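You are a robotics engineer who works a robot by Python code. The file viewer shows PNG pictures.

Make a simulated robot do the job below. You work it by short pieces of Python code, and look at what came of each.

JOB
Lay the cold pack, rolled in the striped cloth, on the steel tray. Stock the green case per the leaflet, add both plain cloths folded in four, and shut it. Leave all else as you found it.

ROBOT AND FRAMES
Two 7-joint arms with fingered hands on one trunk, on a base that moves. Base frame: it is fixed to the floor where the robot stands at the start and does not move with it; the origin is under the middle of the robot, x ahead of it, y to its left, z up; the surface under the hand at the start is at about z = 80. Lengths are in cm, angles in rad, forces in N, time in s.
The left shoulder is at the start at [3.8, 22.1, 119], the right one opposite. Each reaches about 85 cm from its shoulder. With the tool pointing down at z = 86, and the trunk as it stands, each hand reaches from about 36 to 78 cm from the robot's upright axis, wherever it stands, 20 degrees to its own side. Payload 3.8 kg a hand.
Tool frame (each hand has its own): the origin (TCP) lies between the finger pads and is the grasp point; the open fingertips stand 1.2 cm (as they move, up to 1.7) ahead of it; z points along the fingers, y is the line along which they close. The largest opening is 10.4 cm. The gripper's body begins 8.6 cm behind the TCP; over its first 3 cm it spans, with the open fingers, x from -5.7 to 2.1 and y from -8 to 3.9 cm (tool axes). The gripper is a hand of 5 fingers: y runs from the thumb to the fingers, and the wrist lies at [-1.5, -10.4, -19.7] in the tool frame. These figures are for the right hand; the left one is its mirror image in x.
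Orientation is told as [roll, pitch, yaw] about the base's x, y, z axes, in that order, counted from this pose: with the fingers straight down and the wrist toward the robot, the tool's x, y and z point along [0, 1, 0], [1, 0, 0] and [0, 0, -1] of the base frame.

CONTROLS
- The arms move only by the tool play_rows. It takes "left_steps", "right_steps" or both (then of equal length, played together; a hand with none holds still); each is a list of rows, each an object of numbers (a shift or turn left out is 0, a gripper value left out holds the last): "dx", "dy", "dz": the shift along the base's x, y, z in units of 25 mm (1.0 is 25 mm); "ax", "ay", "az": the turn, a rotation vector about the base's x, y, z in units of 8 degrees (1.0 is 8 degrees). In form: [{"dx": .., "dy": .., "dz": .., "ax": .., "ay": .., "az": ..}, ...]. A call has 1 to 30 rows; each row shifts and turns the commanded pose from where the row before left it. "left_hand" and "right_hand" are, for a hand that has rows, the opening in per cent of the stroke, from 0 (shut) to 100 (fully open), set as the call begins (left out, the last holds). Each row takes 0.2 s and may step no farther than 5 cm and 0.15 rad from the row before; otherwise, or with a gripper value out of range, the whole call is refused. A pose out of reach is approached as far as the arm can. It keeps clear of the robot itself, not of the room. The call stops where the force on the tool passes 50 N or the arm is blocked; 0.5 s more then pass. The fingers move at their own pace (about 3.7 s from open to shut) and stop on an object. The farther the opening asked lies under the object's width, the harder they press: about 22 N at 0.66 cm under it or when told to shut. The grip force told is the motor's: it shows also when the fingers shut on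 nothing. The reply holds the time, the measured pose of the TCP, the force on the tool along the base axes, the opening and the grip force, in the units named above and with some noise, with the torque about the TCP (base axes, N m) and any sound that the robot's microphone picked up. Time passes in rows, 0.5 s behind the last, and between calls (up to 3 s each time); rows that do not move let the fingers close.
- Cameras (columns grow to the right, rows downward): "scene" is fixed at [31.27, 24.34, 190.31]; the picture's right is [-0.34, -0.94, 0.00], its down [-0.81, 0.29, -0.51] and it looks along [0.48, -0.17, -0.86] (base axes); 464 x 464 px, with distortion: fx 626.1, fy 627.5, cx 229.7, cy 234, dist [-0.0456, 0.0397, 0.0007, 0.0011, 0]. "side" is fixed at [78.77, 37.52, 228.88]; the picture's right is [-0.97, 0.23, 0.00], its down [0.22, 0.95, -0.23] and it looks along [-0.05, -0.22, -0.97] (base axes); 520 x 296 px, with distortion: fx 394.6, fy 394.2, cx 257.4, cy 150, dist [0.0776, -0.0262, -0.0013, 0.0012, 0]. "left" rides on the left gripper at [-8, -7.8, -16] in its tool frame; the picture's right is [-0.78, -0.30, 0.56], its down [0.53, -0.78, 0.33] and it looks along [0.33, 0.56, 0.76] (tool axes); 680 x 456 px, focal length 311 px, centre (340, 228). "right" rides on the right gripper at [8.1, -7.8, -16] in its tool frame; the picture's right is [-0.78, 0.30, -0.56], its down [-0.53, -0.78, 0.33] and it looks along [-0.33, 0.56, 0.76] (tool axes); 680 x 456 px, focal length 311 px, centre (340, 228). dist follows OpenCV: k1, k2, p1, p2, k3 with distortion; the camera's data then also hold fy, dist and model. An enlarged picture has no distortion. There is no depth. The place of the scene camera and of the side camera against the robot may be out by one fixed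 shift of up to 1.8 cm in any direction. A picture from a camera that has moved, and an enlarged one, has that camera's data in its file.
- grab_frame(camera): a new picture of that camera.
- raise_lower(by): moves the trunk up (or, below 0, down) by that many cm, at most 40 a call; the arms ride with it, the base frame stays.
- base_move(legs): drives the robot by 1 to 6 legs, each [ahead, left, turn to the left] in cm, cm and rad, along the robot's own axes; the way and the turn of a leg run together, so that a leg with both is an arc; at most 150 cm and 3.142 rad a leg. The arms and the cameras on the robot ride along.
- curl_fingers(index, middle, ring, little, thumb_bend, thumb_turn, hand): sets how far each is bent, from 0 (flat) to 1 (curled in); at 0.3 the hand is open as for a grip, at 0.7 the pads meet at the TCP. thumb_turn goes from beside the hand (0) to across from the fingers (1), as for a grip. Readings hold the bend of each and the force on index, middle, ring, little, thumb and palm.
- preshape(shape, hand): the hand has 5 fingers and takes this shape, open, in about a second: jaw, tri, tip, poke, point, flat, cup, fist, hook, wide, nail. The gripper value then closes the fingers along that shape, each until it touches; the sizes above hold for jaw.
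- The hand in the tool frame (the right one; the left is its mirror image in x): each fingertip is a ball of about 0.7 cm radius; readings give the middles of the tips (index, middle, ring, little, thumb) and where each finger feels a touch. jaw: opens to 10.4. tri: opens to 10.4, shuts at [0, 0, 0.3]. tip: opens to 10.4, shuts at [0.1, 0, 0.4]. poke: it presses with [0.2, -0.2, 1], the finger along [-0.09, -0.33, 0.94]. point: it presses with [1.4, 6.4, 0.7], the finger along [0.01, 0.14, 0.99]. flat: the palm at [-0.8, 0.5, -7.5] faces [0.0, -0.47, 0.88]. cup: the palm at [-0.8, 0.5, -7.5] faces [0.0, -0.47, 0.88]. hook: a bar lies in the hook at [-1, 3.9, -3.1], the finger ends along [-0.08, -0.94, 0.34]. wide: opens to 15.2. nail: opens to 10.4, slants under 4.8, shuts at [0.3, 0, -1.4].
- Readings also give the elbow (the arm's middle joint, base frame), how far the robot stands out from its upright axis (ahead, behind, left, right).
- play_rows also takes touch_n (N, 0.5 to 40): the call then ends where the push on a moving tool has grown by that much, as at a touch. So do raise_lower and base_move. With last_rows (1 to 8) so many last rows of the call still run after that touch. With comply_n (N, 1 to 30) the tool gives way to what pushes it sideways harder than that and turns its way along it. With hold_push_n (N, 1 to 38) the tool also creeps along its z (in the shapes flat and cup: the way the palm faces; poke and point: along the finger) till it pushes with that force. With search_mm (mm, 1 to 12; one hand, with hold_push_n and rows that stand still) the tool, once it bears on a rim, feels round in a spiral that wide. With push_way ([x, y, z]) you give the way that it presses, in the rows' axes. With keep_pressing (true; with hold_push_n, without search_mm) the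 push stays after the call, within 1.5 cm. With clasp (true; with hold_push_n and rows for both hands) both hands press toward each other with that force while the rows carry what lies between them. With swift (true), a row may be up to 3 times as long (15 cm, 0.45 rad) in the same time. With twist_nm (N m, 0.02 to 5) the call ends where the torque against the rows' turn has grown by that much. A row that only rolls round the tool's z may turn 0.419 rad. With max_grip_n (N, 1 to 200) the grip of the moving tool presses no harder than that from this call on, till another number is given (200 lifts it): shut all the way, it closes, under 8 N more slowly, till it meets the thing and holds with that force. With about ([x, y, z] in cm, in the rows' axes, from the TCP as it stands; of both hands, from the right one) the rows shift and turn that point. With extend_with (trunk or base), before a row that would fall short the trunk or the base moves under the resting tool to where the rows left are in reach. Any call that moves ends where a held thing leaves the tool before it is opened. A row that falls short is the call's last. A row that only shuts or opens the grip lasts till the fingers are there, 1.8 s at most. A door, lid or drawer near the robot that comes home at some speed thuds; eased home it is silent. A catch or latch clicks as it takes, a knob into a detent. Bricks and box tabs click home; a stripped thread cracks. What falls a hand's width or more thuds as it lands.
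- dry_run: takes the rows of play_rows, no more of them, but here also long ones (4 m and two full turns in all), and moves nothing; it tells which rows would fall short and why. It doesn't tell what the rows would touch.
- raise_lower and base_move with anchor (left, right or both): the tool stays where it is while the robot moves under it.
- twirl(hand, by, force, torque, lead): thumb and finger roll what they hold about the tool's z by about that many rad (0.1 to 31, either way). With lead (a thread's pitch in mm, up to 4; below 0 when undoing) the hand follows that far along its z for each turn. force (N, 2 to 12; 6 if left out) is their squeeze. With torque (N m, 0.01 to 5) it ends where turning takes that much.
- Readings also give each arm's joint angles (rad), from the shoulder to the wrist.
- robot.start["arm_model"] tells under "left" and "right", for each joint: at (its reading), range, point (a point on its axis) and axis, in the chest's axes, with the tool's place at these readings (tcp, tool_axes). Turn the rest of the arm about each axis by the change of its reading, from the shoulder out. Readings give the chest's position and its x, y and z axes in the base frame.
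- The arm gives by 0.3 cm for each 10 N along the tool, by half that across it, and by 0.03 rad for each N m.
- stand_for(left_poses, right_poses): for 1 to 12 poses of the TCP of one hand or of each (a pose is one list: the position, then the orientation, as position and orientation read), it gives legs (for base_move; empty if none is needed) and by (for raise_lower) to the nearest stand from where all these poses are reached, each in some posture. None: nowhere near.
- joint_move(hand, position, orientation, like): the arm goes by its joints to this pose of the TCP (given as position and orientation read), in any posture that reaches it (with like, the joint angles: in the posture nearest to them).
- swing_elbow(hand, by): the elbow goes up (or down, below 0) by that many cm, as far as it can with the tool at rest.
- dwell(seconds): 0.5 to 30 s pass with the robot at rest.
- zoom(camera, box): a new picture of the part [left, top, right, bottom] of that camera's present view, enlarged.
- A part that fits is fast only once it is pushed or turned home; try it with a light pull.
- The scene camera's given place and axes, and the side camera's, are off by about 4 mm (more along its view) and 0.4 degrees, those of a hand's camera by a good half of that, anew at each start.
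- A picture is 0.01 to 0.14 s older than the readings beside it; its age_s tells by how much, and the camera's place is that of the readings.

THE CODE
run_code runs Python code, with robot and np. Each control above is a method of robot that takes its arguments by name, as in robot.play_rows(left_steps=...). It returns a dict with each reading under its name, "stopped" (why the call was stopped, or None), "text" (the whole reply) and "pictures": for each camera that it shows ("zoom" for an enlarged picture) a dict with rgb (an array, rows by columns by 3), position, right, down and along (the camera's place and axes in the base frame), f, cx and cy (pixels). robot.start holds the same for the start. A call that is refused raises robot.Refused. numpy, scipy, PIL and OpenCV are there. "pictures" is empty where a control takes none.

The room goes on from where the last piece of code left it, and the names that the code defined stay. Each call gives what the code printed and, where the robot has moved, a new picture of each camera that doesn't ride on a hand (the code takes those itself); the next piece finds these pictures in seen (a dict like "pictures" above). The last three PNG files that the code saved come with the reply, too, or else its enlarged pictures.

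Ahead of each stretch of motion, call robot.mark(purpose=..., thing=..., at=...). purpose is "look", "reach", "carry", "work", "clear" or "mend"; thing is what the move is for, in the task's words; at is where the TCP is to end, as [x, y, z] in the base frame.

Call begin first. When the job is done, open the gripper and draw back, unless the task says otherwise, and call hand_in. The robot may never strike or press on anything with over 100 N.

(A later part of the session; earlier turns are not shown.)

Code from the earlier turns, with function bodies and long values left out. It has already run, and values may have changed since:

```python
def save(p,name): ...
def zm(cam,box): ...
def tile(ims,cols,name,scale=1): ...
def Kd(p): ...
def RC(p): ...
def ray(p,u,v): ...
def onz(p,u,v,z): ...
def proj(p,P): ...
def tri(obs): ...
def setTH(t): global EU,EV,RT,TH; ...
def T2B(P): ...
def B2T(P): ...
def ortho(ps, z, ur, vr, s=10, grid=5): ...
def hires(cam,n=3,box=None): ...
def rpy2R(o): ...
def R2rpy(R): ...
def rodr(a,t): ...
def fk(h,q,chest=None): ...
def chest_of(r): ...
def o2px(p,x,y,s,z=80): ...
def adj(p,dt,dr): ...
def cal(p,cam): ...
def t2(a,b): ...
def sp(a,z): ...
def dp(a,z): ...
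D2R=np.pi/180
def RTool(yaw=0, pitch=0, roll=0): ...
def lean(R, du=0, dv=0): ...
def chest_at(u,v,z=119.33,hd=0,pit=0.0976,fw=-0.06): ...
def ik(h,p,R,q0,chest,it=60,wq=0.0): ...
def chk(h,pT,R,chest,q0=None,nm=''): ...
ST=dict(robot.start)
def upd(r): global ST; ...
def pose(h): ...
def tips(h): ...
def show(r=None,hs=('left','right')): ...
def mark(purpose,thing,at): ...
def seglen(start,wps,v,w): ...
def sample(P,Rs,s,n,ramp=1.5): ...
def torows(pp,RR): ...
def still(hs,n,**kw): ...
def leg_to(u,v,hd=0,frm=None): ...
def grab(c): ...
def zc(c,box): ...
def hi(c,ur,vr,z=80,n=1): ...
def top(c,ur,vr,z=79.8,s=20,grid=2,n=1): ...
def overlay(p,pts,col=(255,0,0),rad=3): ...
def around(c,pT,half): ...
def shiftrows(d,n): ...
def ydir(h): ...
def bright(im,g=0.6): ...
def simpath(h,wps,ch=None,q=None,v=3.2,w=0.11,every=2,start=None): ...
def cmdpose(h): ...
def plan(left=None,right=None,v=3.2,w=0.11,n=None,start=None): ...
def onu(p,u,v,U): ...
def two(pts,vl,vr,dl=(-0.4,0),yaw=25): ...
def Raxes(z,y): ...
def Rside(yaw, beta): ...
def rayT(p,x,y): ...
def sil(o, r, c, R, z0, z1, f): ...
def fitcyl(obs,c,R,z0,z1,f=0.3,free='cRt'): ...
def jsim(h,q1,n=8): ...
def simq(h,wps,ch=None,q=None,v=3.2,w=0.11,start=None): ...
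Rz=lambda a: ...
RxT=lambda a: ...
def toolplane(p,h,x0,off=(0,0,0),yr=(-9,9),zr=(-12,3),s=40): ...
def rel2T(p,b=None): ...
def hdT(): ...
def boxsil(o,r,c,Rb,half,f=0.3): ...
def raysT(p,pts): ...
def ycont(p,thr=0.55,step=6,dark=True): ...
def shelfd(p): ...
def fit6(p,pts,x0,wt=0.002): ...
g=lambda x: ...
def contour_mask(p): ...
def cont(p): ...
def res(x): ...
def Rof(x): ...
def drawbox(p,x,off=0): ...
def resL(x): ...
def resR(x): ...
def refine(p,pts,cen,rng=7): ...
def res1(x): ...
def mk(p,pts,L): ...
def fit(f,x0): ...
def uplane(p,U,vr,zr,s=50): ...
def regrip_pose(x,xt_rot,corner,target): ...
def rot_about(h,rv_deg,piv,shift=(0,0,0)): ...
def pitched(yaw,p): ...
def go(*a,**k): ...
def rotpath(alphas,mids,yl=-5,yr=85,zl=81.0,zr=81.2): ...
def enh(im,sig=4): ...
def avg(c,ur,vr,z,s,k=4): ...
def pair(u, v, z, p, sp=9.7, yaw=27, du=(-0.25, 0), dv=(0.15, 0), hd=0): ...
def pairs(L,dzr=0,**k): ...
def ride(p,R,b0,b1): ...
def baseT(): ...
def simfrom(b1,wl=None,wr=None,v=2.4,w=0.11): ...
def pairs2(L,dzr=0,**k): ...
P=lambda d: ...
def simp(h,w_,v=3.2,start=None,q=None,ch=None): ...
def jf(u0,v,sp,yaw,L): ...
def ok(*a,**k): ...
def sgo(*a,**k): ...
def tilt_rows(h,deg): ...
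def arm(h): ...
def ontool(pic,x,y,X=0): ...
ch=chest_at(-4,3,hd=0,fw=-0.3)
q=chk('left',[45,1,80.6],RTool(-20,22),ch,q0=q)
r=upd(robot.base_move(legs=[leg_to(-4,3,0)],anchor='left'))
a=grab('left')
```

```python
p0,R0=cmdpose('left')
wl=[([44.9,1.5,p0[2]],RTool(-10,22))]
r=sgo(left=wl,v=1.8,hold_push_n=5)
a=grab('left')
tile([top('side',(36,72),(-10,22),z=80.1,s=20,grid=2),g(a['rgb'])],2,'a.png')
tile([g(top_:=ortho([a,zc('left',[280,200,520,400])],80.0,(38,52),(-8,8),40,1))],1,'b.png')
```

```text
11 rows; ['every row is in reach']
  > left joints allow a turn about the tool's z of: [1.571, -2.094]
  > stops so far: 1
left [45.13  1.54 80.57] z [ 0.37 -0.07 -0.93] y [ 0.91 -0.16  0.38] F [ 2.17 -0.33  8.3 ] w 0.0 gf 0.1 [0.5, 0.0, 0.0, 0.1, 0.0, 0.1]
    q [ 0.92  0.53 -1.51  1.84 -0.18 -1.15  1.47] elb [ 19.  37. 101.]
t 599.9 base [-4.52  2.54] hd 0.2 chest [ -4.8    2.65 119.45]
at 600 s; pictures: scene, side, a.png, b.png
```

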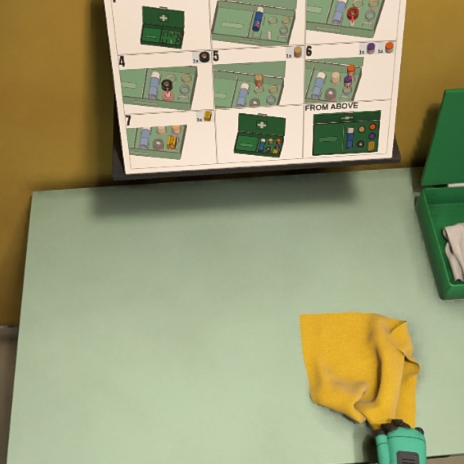

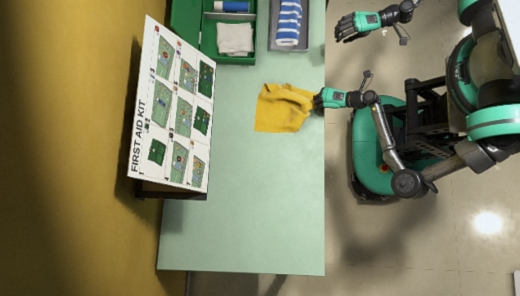

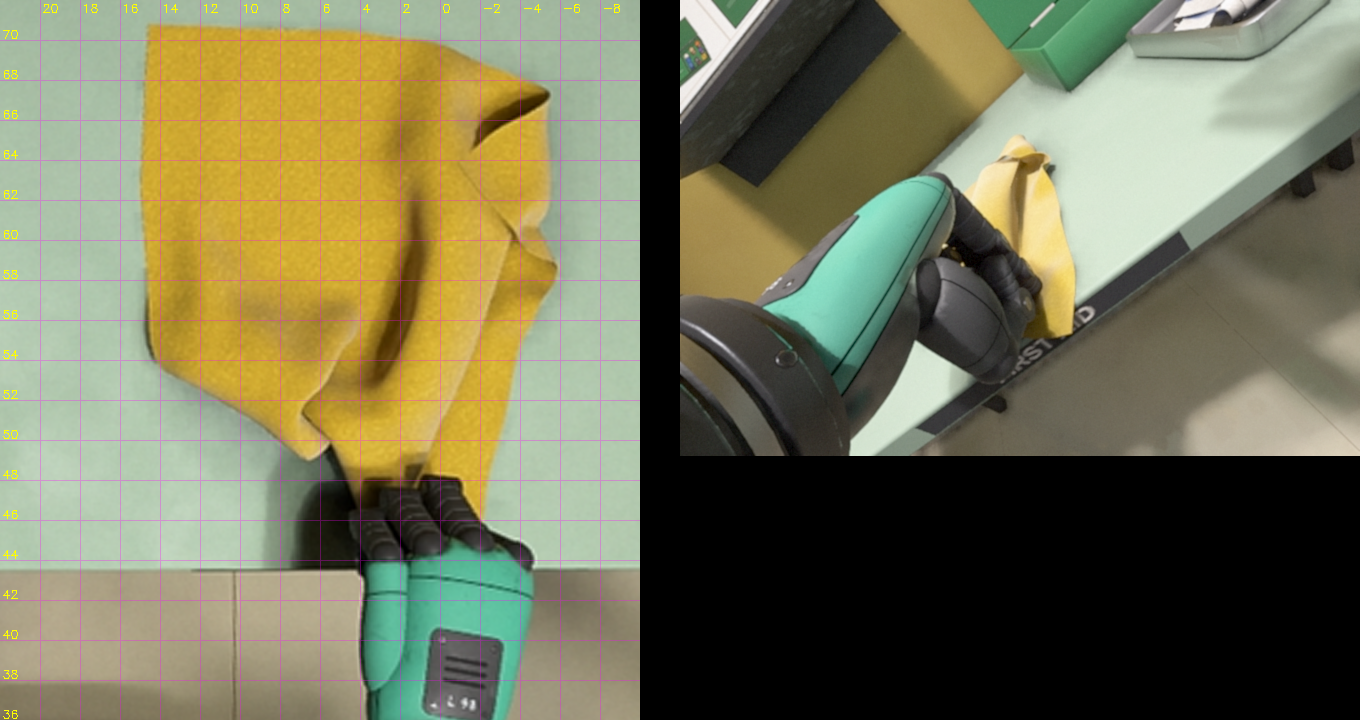

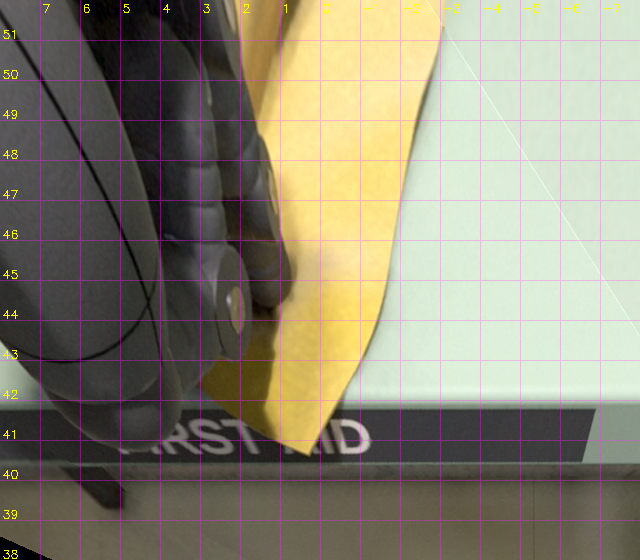

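```python
r=upd(robot.play_rows(left_steps=shiftrows([-0.65,0,0],3),hold_push_n=5)); show(r,['left'])
def RH(phi,dip=0,roll=0,h='left'):
    # side-on ("handshake") pose: fingers along azimuth phi, dipping by dip, index side up; roll>0 turns the back of the hand upward
    f,d=phi*D2R,dip*D2R; z=np.array([np.cos(f)*np.cos(d),np.sin(f)*np.cos(d),-np.sin(d)])
    y=np.array([-np.sin(f),np.cos(f),0])*(1 if h=='left' else -1); x=np.cross(y,z)
    up=-x if h=='left' else x
    y=np.cos(roll*D2R)*y+np.sin(roll*D2R)*up; x=np.cross(y,z)
    return np.stack([T2B(x),T2B(y),T2B(z)],1)
print(np.abs(RH(-20,10,90)-RTool(-20,80)).max())
wl=[([44.3,2,84],RTool(-10,23)),([44,12,92],RH(-25,50,60)),([45,21,97],RH(-40,15,15))]
wr=[([39,-9,91],RTool(8,50)),([37.3,-2.5,84.5],RTool(8,70)),([37.5,0,81.5],RTool(18,80))]
simp('left',wl); simp('right',wr+[([41.7,0.8,81],RTool(20,80))]); ok(wl,wr,v=2.6,w=0.12)
```

```text
> left joints allow a turn about the tool's z of: [1.571, -1.92]
  > stops so far: 1
left [44.46  1.57 80.6 ] z [ 0.37 -0.06 -0.93] y [ 0.91 -0.16  0.38] F [ 1.34 -0.35  5.9 ] w 0.0 gf 0.0 [0.4, 0.0, 0.0, 0.1, 0.1, 0.1]
    q [ 0.91  0.54 -1.51  1.86 -0.18 -1.17  1.47] elb [ 19.  37. 101.]
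t 600.9 base [-4.52  2.54] hd 0.2 chest [ -4.8    2.65 119.45]
1.1102230246251565e-16
left n 16 end [ 0.2   1.17 -0.76  2.26 -0.81 -0.86  2.98] E 0.00 dq 0.30 mg [1.35 0.94 1.06 0.2  2.05 0.78 0.02] j6 -1.23..-0.86 wr [23.3 26.5 98.1] elb [  3.  51. 106.]
right n 13 end [ 0.21  0.41 -1.02  1.37 -2.26 -1.07  2.6 ] E 0.00 dq 0.36 mg [0.95 0.81 1.55 0.   0.6  0.9  0.4 ] j6 -1.11..-0.69 wr [22.3 -7.9 74.1] elb [  4. -29.  92.]
18 rows; ['every row is in reach']
at 601 s; pictures: scene, side
```

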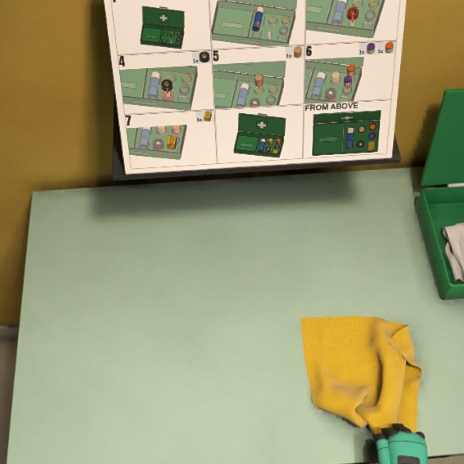

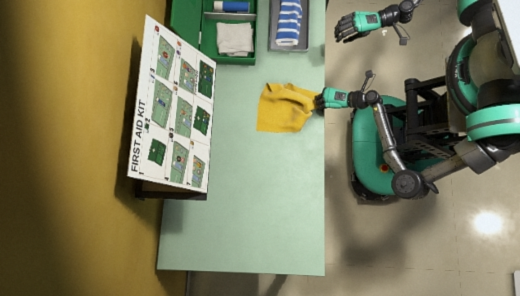

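```python
wl=[([44.3,2,84],RTool(-10,23)),([44.5,12,92],RH(-28,55,65)),([46,22,97],RH(-50,32,30))]
simp('left',wl)
mark('reach','yellow cloth',[41.7,0.8,81])
r=sgo(wl,wr,v=2.6,w=0.12,right_hand=52)
b=grab('right')
tile([top('side',(36,54),(-8,10),z=80.0,s=36,grid=1),uplane(b,41.4,(-6,9),(75,85),s=50)],2,'a.png'); print(tips('right'))
```

```text
left n 13 end [ 0.66  1.41 -1.1   2.21 -0.68 -0.53  2.78] E 0.00 dq 0.25 mg [1.81 0.94 1.06 0.22 2.19 0.79 0.23] j6 -1.22..-0.53 wr [ 26.7  32.1 101.9] elb [  4.  53. 114.]
15 rows; ['every row is in reach']
  > left joints allow a turn about the tool's z of: [0.175, -2.094]
  > right joints allow a turn about the tool's z of: [1.222, -2.443]
  > stops so far: 1
left [45.88 22.03 96.89] z [ 0.54 -0.65 -0.53] y [0.84 0.35 0.42] F [-0.43 -2.2  -1.4 ] w 0.0 gf 0.1 [0.0, 0.1, 0.1, 0.0, 0.0, 0.0]
    q [ 0.65  1.42 -1.09  2.22 -0.67 -0.52  2.77] elb [  4.  53. 114.]
right [37.54  0.07 81.53] z [ 0.94  0.31 -0.17] y [0.16 0.05 0.99] F [ 0.18 -0.26  0.4 ] w 5.29 gf 0.0 [0.1, 0.1, 0.1, 0.0, 0.0, 0.0]
    q [ 0.12  0.47 -1.05  1.5  -2.22 -1.13  2.5 ] elb [  1. -30.  92.]
t 604.3 base [-4.52  2.54] hd 0.2 chest [ -4.74   2.66 119.44]
[[38.29  0.98 84.73]
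 [38.83 -0.66 84.79]
 [39.   -2.45 84.89]
 [38.3  -4.09 85.2 ]
 [37.15 -0.04 78.  ]]
at 604 s; pictures: scene, side, a.png
```

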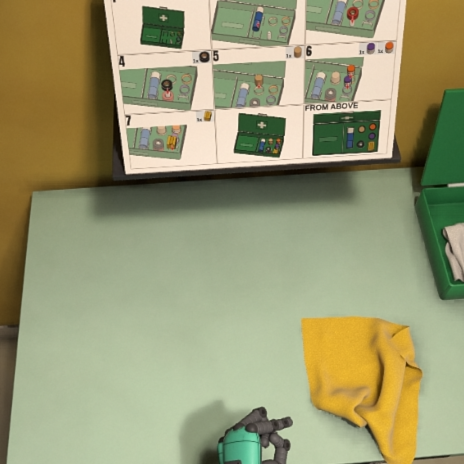

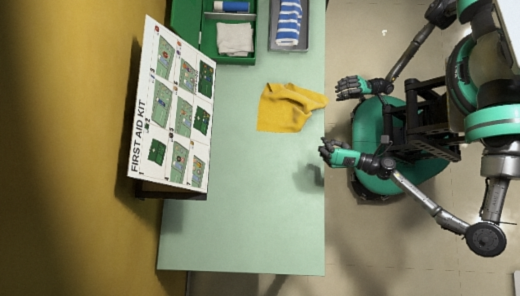

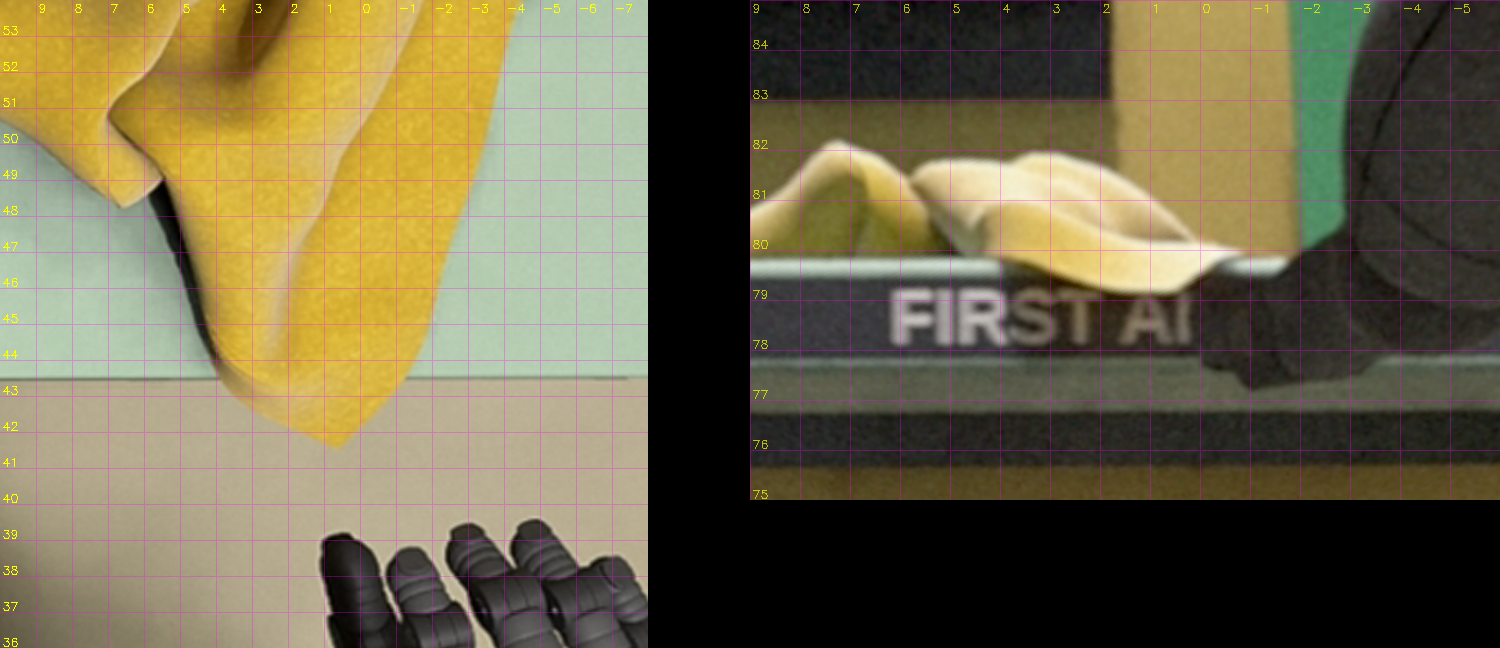

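```python
wr=[([39.6,1.1,80.9],RTool(18,80)),([41.62,1.5,80.9],RTool(18,80))]
r=sgo(right=wr,v=1.1,touch_n=5)
if not r['stopped']:
    r=upd(robot.play_rows(right_steps=shiftrows([0.05,0,0.05],3)+[{'dx':0}]*8,right_hand=0,max_grip_n=18)); show(r,['right'])
a=zc('right',[220,200,460,400]); b=around('left',[42.5,1,80],5)
tile([g(a['rgb']),g(b['rgb'])],2,'a.png')
tile([top('side',(36,54),(-8,10),z=80.6,s=36,grid=1)],1,'b.png')
```

```text
6 rows; ['every row is in reach']
  > right joints allow a turn about the tool's z of: [1.047, -2.443]
  > stops so far: 1
right [41.64  1.45 80.9 ] z [ 0.94  0.31 -0.17] y [0.17 0.05 0.98] F [-0.12  0.07  0.3 ] w 5.29 gf 0.1 [0.0, 0.0, 0.0, 0.0, 0.0, 0.0]
    q [ 0.22  0.39 -1.05  1.36 -2.21 -1.11  2.55] elb [  4. -28.  92.]
t 606.7 base [-4.52  2.54] hd 0.2 chest [ -4.74   2.67 119.44]
  > right joints allow a turn about the tool's z of: [1.047, -2.443]
  > stops so far: 1
right [41.63  1.47 80.93] z [ 0.94  0.31 -0.17] y [0.17 0.05 0.98] F [-0.56  0.15  0.3 ] w 0.0 gf 8.7 [0.0, 0.0, 0.1, 0.0, 0.5, 0.0]
    q [ 0.22  0.39 -1.05  1.36 -2.21 -1.1   2.55] elb [  4. -28.  92.]
t 611.2 base [-4.52  2.54] hd 0.2 chest [ -4.75   2.67 119.44]
Traceback (most recent call last):
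  File "code208", line 5, in <module>
    a=zc('right',[220,200,460,400]); b=around('left',[42.5,1,80],5)
                                       ~~~~~~^^^^^^^^^^^^^^^^^^^^^^
  File "code13", line 15, in around
    return zc(c,[max(0,uv[0]-k),max(0,uv[1]-k),min(W,uv[0]+k),min(H,uv[1]+k)])
  File "code12", line 72, in zc
    p=zm(c,[float(b) for b in box]); return cal(p,c) if c in CAL else p
  File "code2", line 4, in zm
    return robot.zoom(camera=cam,box=box)['pictures']['zoom']
           ~~~~~~~~~~^^^^^^^^^^^^^^^^^^^^
Refused: 471.2197361472337 is not a number from 0 to 456
at 611 s; pictures: scene, side, 1675_zoom.png
```

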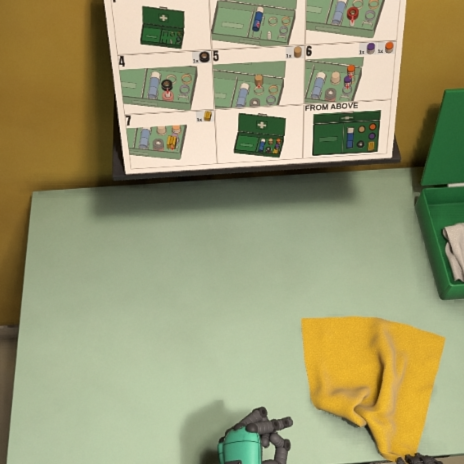

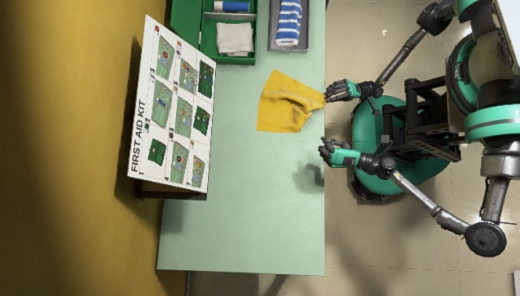

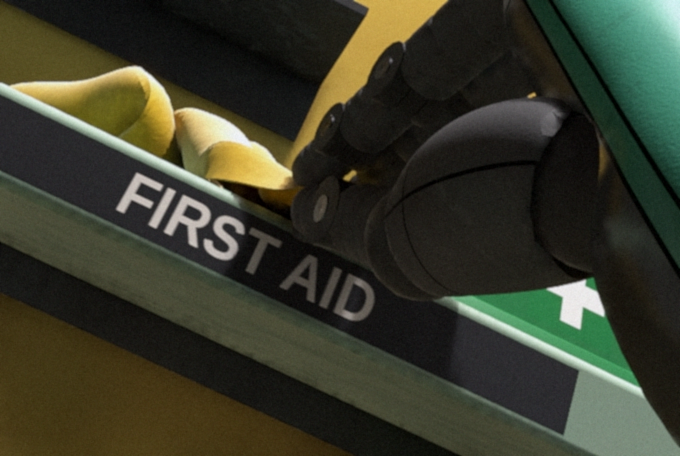

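```python
tile([top('side',(38,74),(-16,20),z=80.2,s=24,grid=2),top('scene',(38,74),(-16,20),z=80.2,s=24,grid=2)],2,'b.png')
a=grab('left'); tile([g(a['rgb']),g(grab('right')['rgb'])],2,'a.png')
```

```text
at 611 s; pictures: b.png, a.png
```

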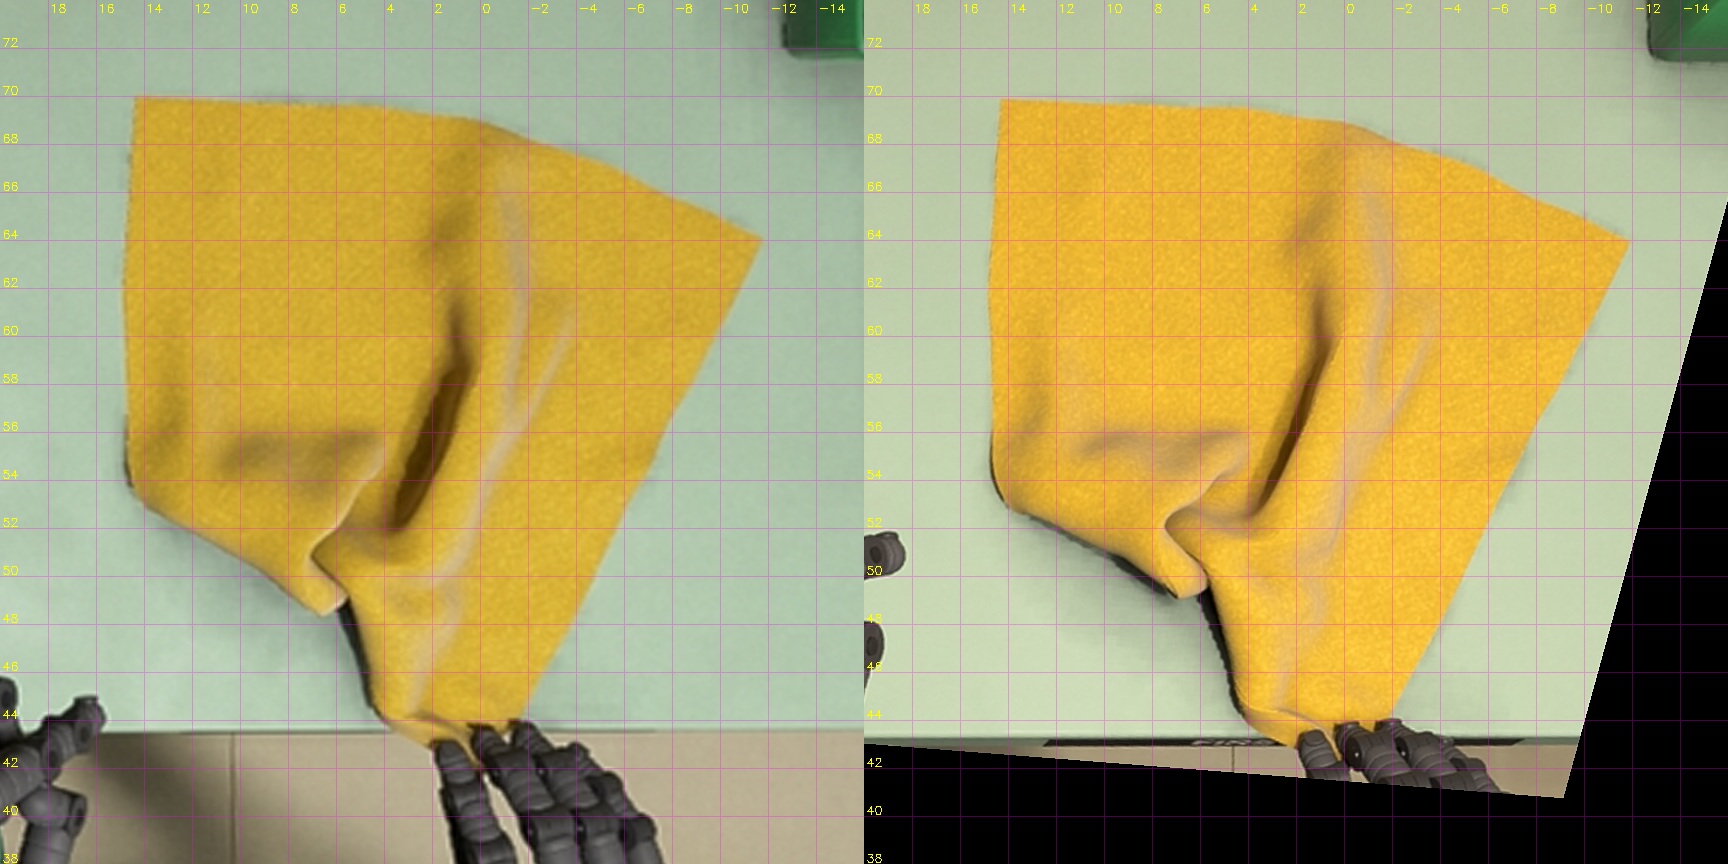

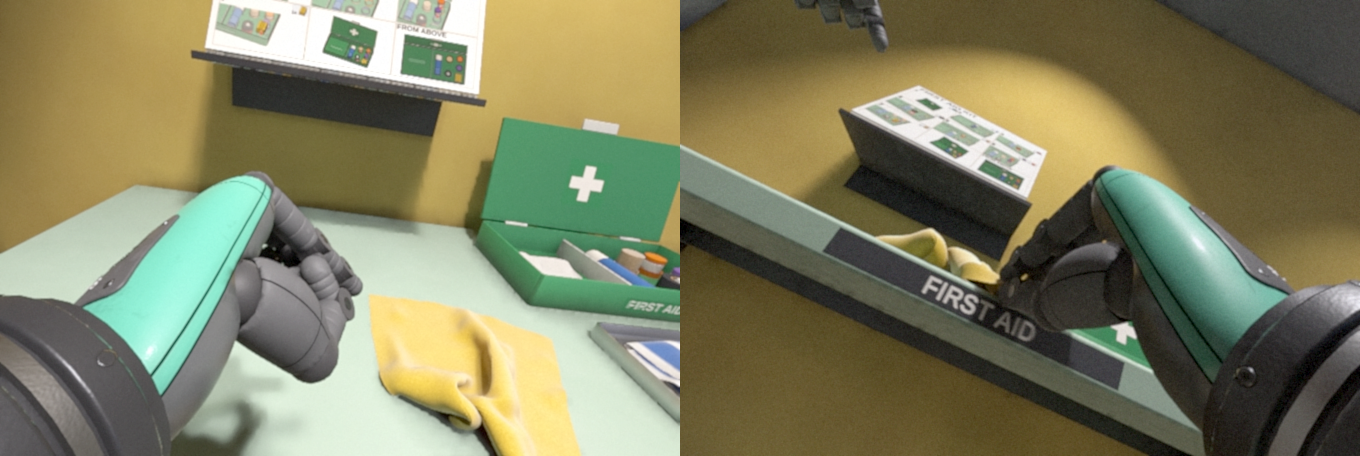

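```python
RR=lambda p,yw=20:lean(RTool(yw,80),du=p-80)
wr=[([41.6,1.4,82.2],RR(80,18)),([44,0,90],RR(70)),([50,-2,103],RR(50)),([53,-3,114],RR(36)),([53,-3,120],RR(32))]
simp('right',wr,v=2.2)
mark('work','yellow cloth',[53,-3,120])
r=sgo(right=wr,v=2.2)
a=grab('left'); b=grab('right')
tile([g(a['rgb']),g(b['rgb'])],2,'a.png')
tile([around('scene',[54,0,98],22)['rgb'],around('side',[54,0,98],22)['rgb']],2,'b.png',scale=1.5)
```

```text
right n 22 end [ 1.15  0.56 -0.64  2.02  0.55 -1.31  0.89] E 0.00 dq 0.31 mg [1.23 0.79 1.51 0.33 0.65 0.69 0.46] j6 -1.31..-0.43 wr [ 34.9 -11.7 129.9] elb [ 23. -33. 108.]
21 rows; ['every row is in reach']
  > right joints allow a turn about the tool's z of: [2.094, -3.665]
  > stops so far: 1
right [ 52.99  -2.94 119.92] z [ 0.49  0.33 -0.81] y [0.84 0.06 0.53] F [ -8.61 -14.55   0.8 ] w 0.0 gf 18.0 [0.0, 0.0, 0.0, 0.1, 0.0, 0.2]
    q [ 1.15  0.56 -0.65  2.02  0.55 -1.32  0.88] elb [ 23. -33. 109.]
t 615.9 base [-4.52  2.54] hd 0.2 chest [ -4.75   2.66 119.49]
at 617 s; pictures: scene, side, a.png, b.png
```

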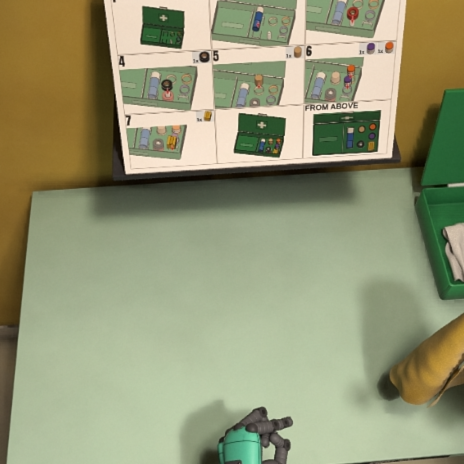

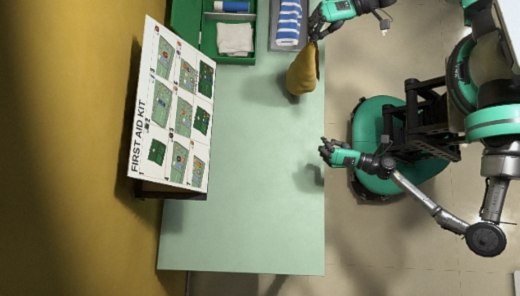

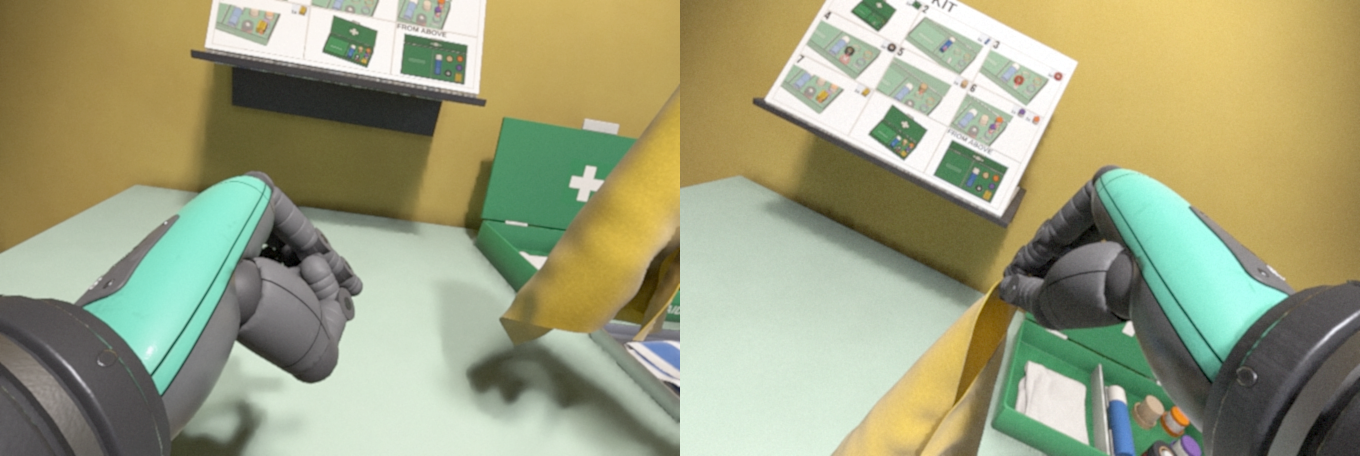

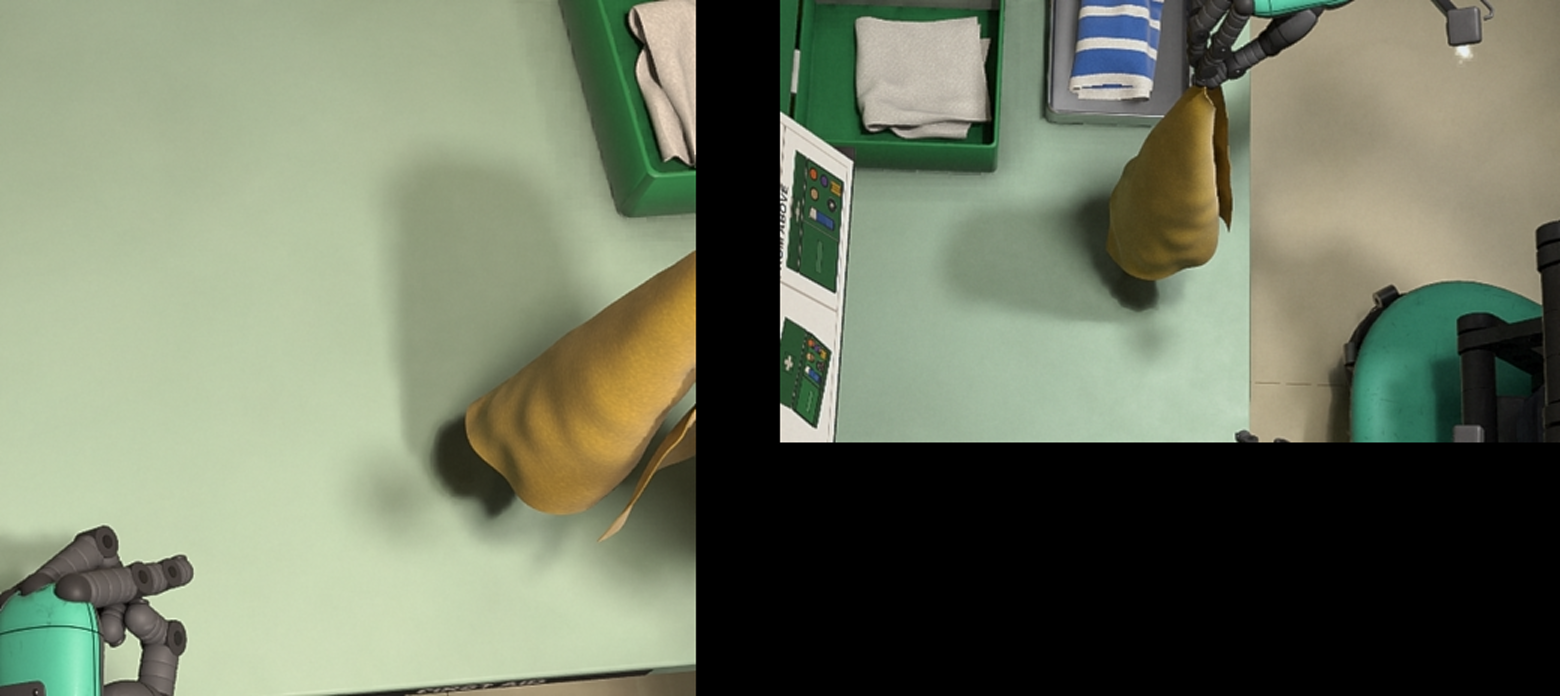

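```python
print(ST['right_ft_torque'],ST['right_fingertips'])
r=upd(robot.dwell(seconds=1.0)); show(r); print(ST['right_ft_torque'],ST['right_fingertips'])
a=zc('side',[270,0,430,110]); b=zc('right',[140,240,440,456])
tile([a['rgb'],g(b['rgb'])],2,'a.png',scale=1.4)
```

```text
[0.04, 0.02, 0.09] [[0.25, 0.48, 0.49], [-1.11, -0.11, 0.43], [-2.83, -0.04, 0.15], [-4.33, 0.25, -1.16], [0.07, -0.58, 0.29]]
  > stops so far: 1
left [45.89 21.99 96.9 ] z [ 0.54 -0.65 -0.53] y [0.84 0.35 0.42] F [-0.6  -1.93 -1.5 ] w 0.0 gf 0.1 [0.0, 0.1, 0.1, 0.0, 0.0, 0.1]
    q [ 0.65  1.42 -1.09  2.21 -0.67 -0.52  2.77] elb [  4.  53. 114.]
right [ 52.98  -2.92 119.91] z [ 0.49  0.33 -0.81] y [0.84 0.06 0.53] F [ 0.05 -0.19  0.1 ] w 0.0 gf 18.5 [0.0, 0.1, 0.1, 0.0, 0.1, 0.0]
    q [ 1.15  0.56 -0.65  2.02  0.55 -1.32  0.88] elb [ 23. -33. 109.]
t 620.8 base [-4.52  2.54] hd 0.2 chest [ -4.75   2.67 119.49]
[-0.02, 0.03, 0.01] [[0.25, 0.48, 0.49], [-1.11, -0.11, 0.43], [-2.83, -0.04, 0.15], [-4.33, 0.25, -1.16], [0.07, -0.58, 0.29]]
at 621 s; pictures: scene, side, a.png
```

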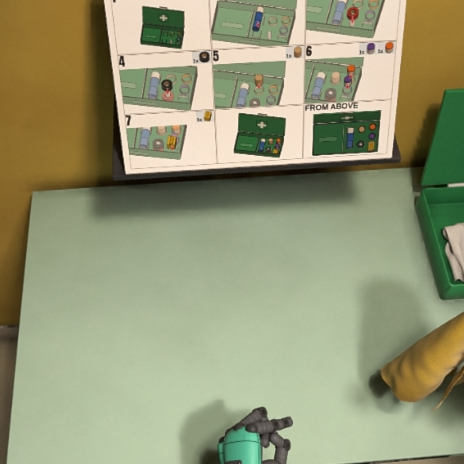

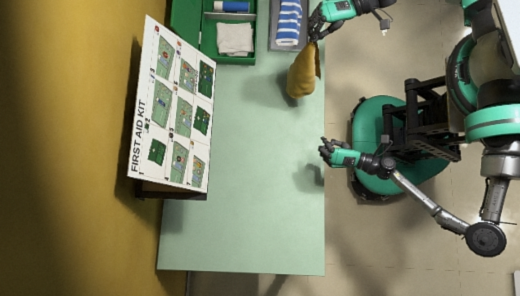

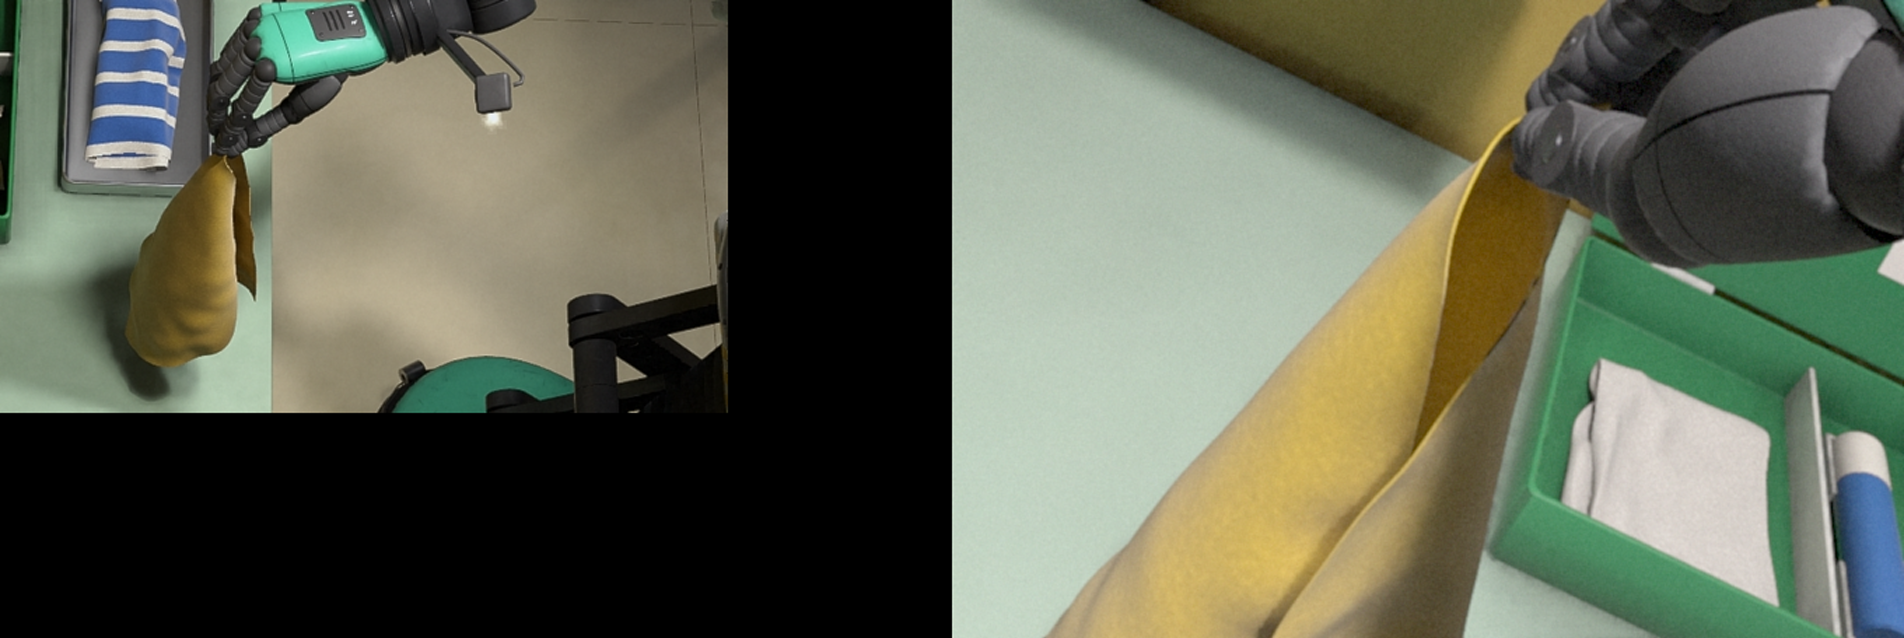

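```python
A=around('scene',[51,0,94],10); B=around('side',[51,0,96],12)
tile([A['rgb'],B['rgb']],2,'b.png',scale=1.8)
a=grab('left'); a2=zc('left',[470,150,680,400]); print(a2['rgb'].shape)
tile([g(a2['rgb'])],1,'a.png',scale=1.6)
```

```text
(456, 680, 3)
at 623 s; pictures: b.png, a.png
```

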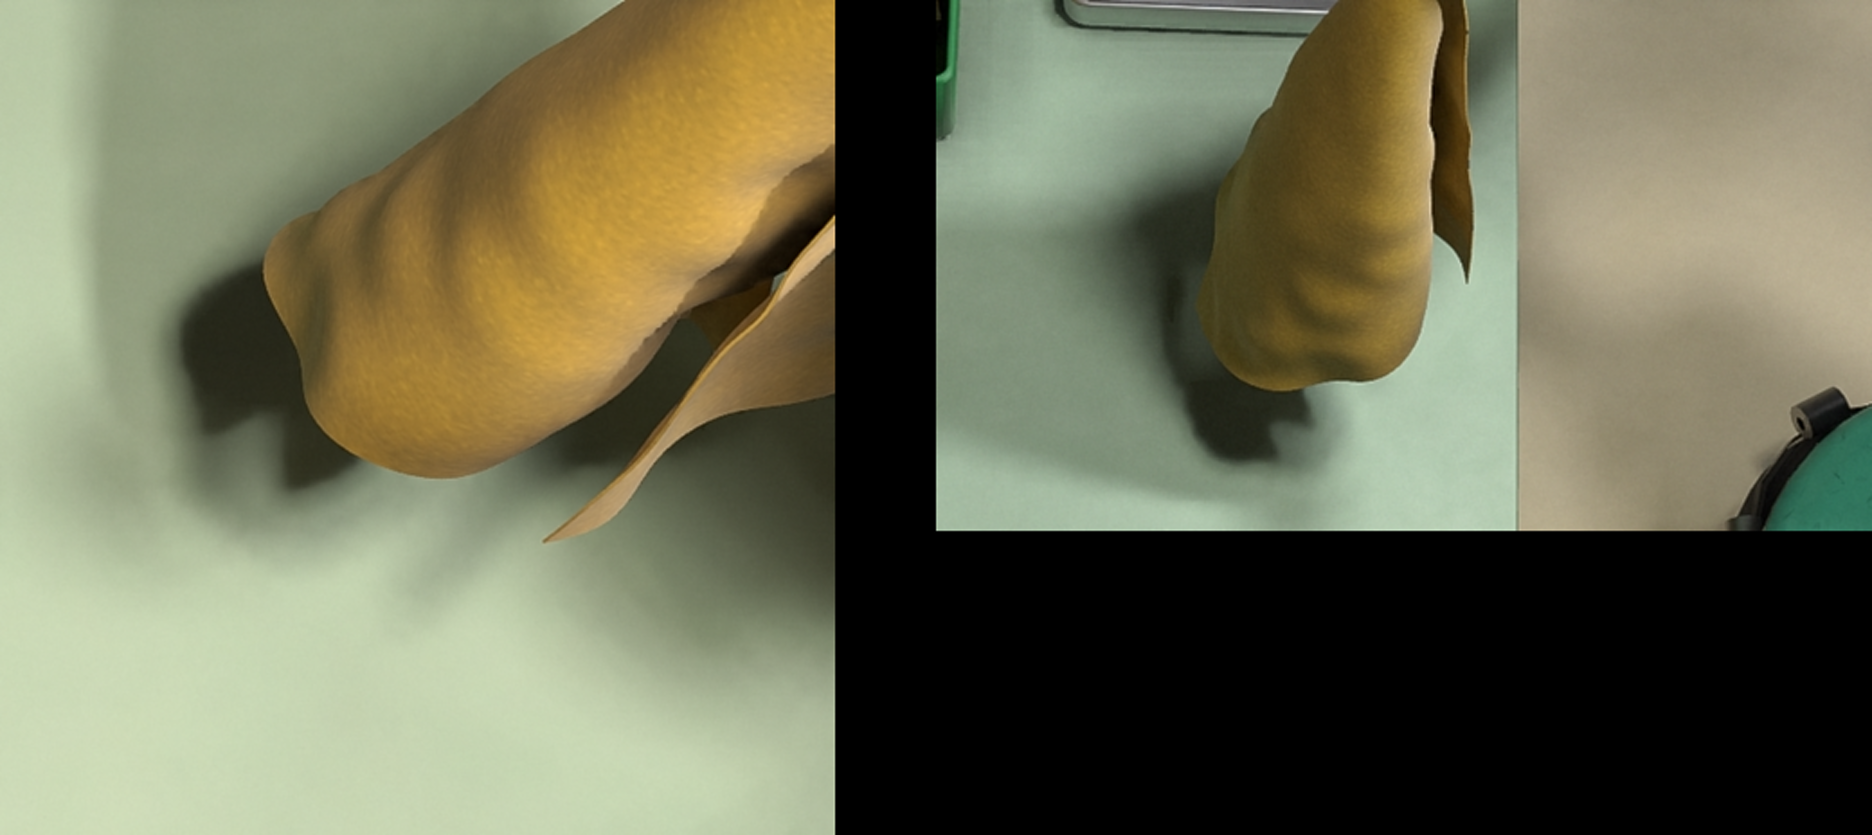

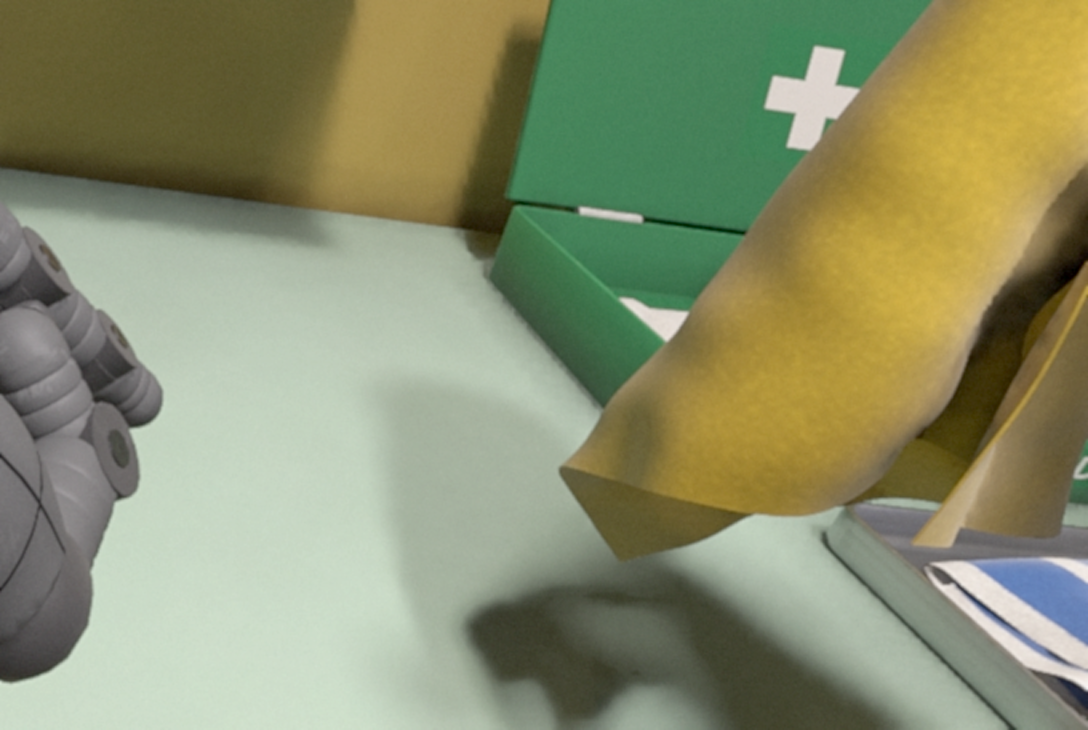

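```python
X,e=tri([(A,544/1.8,542/1.8),(B,1467/1.8-520,283/1.8),(a2,913/1.6,545/1.6)]); Bc=B2T(X); print(Bc,e)
X,e=tri([(A,544/1.8,542/1.8),(B,1467/1.8-520,283/1.8)]); print(B2T(X),e)
def epi(p1,pts1,p2,pts2):
    # match points of one curve to a polyline in another picture
    P2=np.array(pts2,float); t=np.linspace(0,len(P2)-1,200); C=np.stack([np.interp(t,np.arange(len(P2)),P2[:,i]) for i in (0,1)],1); out=[]
    for x,y in pts1:
        res=[tri([(p1,x,y),(p2,c[0],c[1])]) for c in C]; k=int(np.argmin([sum(r[1]) for r in res])); out.append(np.r_[B2T(res[k][0]),sum(res[k][1]),k])
    return np.array(out).round(1)
up_s=np.array([(583,511),(630,467),(675,412),(720,350),(770,292),(800,255)])/1.8
up_h=np.array([(913,545),(950,495),(985,450),(1020,405),(1055,350),(1088,280)])/1.6
print(epi(A,up_s,a2,up_h))
lo_s=np.array([(590,530),(620,512),(650,470),(690,430),(760,408),(830,395)])/1.8
lo_h=np.array([(913,545),(950,547),(962,528),(1000,535),(1050,537),(1062,528),(1072,480),(1088,420)])/1.6
print(epi(A,lo_s,a2,lo_h))
for z in (88,92,95,98):
    print(z,[B2T(onz(A,x/1.8,y/1.8,z))[:2].round(1) for x,y in[(440,478),(520,455),(600,400),(660,345)]],[B2T(onz(B,x/1.8-520,y/1.8,z))[:2].round(1) for x,y in[(1380,380),(1420,335),(1432,240)]])
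```

```text
[48.04 -0.32 93.54] [0.21, 0.15, 0.09]
[48.02 -0.02 94.39] [0.08, 0.08]
[[ 47.    1.1 101.    0.  176. ]
 [ 48.   -0.3 100.2   0.  170. ]
 [ 48.9  -1.3 101.    0.  193. ]
 [ 50.   -2.7 100.8   0.2 198. ]
 [ 51.3  -4.2 100.5   0.3 199. ]
 [ 52.1  -5.2 100.2   0.4 199. ]]
[[48.6 -1.6 93.   0.  14. ]
 [49.  -2.5 92.7  0.  21. ]
 [50.1 -3.8 91.8  0.  13. ]
 [51.2 -5.2 90.9  0.  12. ]
 [51.4 -6.8 91.5  0.  68. ]
 [51.6 -8.5 91.4  0.  96. ]]
88 [array([51.3, -0.1]), array([51.7, -2.1]), array([52.9, -4.4]), array([54.1, -6.1])] [array([51.1,  2.3]), array([49.3,  0. ]), array([48.7, -4.7])]
92 [array([50.3,  1.1]), array([50.6, -0.8]), array([51.8, -2.9]), array([52.9, -4.6])] [array([51.5,  3.8]), array([49.8,  1.6]), array([49.3, -3. ])]
95 [array([49.5,  2.1]), array([49.8,  0.2]), array([50.9, -1.9]), array([52. , -3.5])] [array([51.9,  5. ]), array([50.1,  2.9]), array([49.7, -1.6])]
98 [array([48.7,  3. ]), array([49. ,  1.2]), array([50.1, -0.8]), array([51.2, -2.4])] [array([52.2,  6.2]), array([50.5,  4.1]), array([50. , -0.3])]
at 623 s; pictures: none, as the robot has not moved
```

```python
G=np.array([48.2,-1.6,94.3])
for phi,dip,roll in [(-50,15,15),(-55,20,15),(-60,15,10),(-65,20,10),(-70,15,10),(-60,25,20)]:
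    R=RH(phi,dip,roll); zt=B2T(R[:,2]); print(phi,dip,roll)
    wl=[(G-7*zt,R),(G,R)]
    simp('left',wl,v=2.4); ok(left=wl,v=2.4)
```

```text
-50 15 15
left n 14 end [ 0.64  0.54 -1.21  1.9  -0.79 -0.94  2.71] E 0.00 dq 0.10 mg [1.72 0.94 1.35 0.24 2.07 1.02 0.23] j6 -0.98..-0.52 wr [27.8  7.6 95.4] elb [14. 37. 97.]
13 rows; ['every row is in reach']
-55 20 15
left n 13 end [ 0.7   0.6  -1.22  1.94 -0.62 -0.87  2.59] E 0.00 dq 0.10 mg [1.8  1.   1.35 0.25 2.19 1.11 0.23] j6 -0.90..-0.52 wr [28.8  9.2 97.1] elb [15. 39. 99.]
12 rows; ['every row is in reach']
-60 15 10
left n 13 end [ 0.68  0.62 -1.19  1.92 -0.66 -0.74  2.74] E 0.00 dq 0.09 mg [1.76 1.03 1.37 0.27 2.19 1.25 0.22] j6 -0.75..-0.52 wr [29.6 10.6 96.2] elb [14. 40. 99.]
12 rows; ['every row is in reach']
-65 20 10
left n 13 end [ 0.75  0.68 -1.22  1.94 -0.46 -0.67  2.59] E 0.00 dq 0.09 mg [1.8  1.08 1.35 0.29 2.19 1.33 0.23] j6 -0.68..-0.52 wr [30.8 12.  98. ] elb [ 15.  41. 100.]
12 rows; ['every row is in reach']
-70 15 10
left n 13 end [ 0.72  0.69 -1.18  1.88 -0.62 -0.49  2.77] E 0.00 dq 0.08 mg [1.8  1.09 1.38 0.3  2.19 1.48 0.16] j6 -0.52..-0.44 wr [32.  13.7 96.2] elb [ 14.  41. 100.]
12 rows; ['every row is in reach']
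-60 25 20
left n 13 end [ 0.76  0.66 -1.24  1.95 -0.51 -0.75  2.45] E 0.00 dq 0.10 mg [1.8  1.06 1.33 0.26 2.19 1.24 0.23] j6 -0.77..-0.52 wr [30.2 11.  98.1] elb [ 15.  40. 100.]
12 rows; ['every row is in reach']
at 623 s; pictures: scene, side
```

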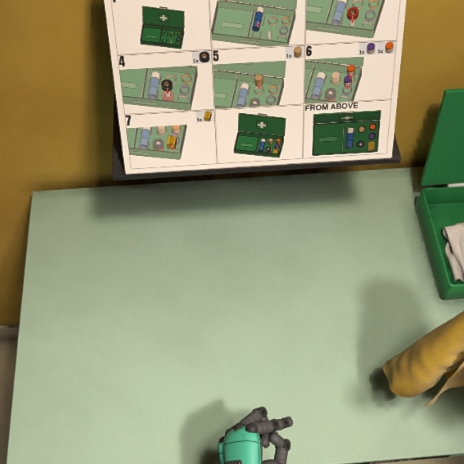

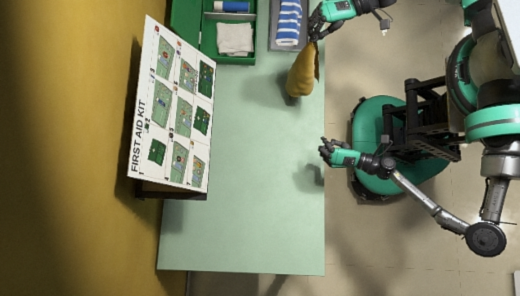

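```python
R=RH(-55,12,8); zt=B2T(R[:,2]); G=np.array([47.6,-1.5,94.3])
wl=[(G-6*zt,R)]
if ok(left=wl+[(G,R)],v=1.8):
    mark('reach','yellow cloth',G)
    r=upd(robot.preshape(shape='jaw',hand='left'))
    r=go(left=wl,v=1.6,left_hand=30)
    a=grab('left'); a2=zc('left',[290,150,530,390]); A=around('scene',[49,0,94],9); B=around('side',[49,0,95],9)
    tile([g(a['rgb']),g(a2['rgb'])],2,'a.png',scale=1.4); tile([A['rgb'],B['rgb']],2,'b.png',scale=1.8)
```

```text
16 rows; ['every row is in reach']
  > left joints allow a turn about the tool's z of: [0.698, -2.443]
  > stops so far: 1
left [44.24  3.48 95.53] z [ 0.57 -0.8  -0.2 ] y [0.82 0.55 0.14] F [-0.84 -2.93 -1.7 ] w 2.99 gf 0.1 [0.0, 0.1, 0.0, 0.0, 0.0, 0.1]
    q [ 0.38  0.72 -0.98  2.13 -0.77 -0.78  2.72] elb [ 7. 42. 97.]
t 627.2 base [-4.52  2.54] hd 0.2 chest [ -4.74   2.66 119.44]
at 627 s; pictures: scene, side, a.png, b.png
```

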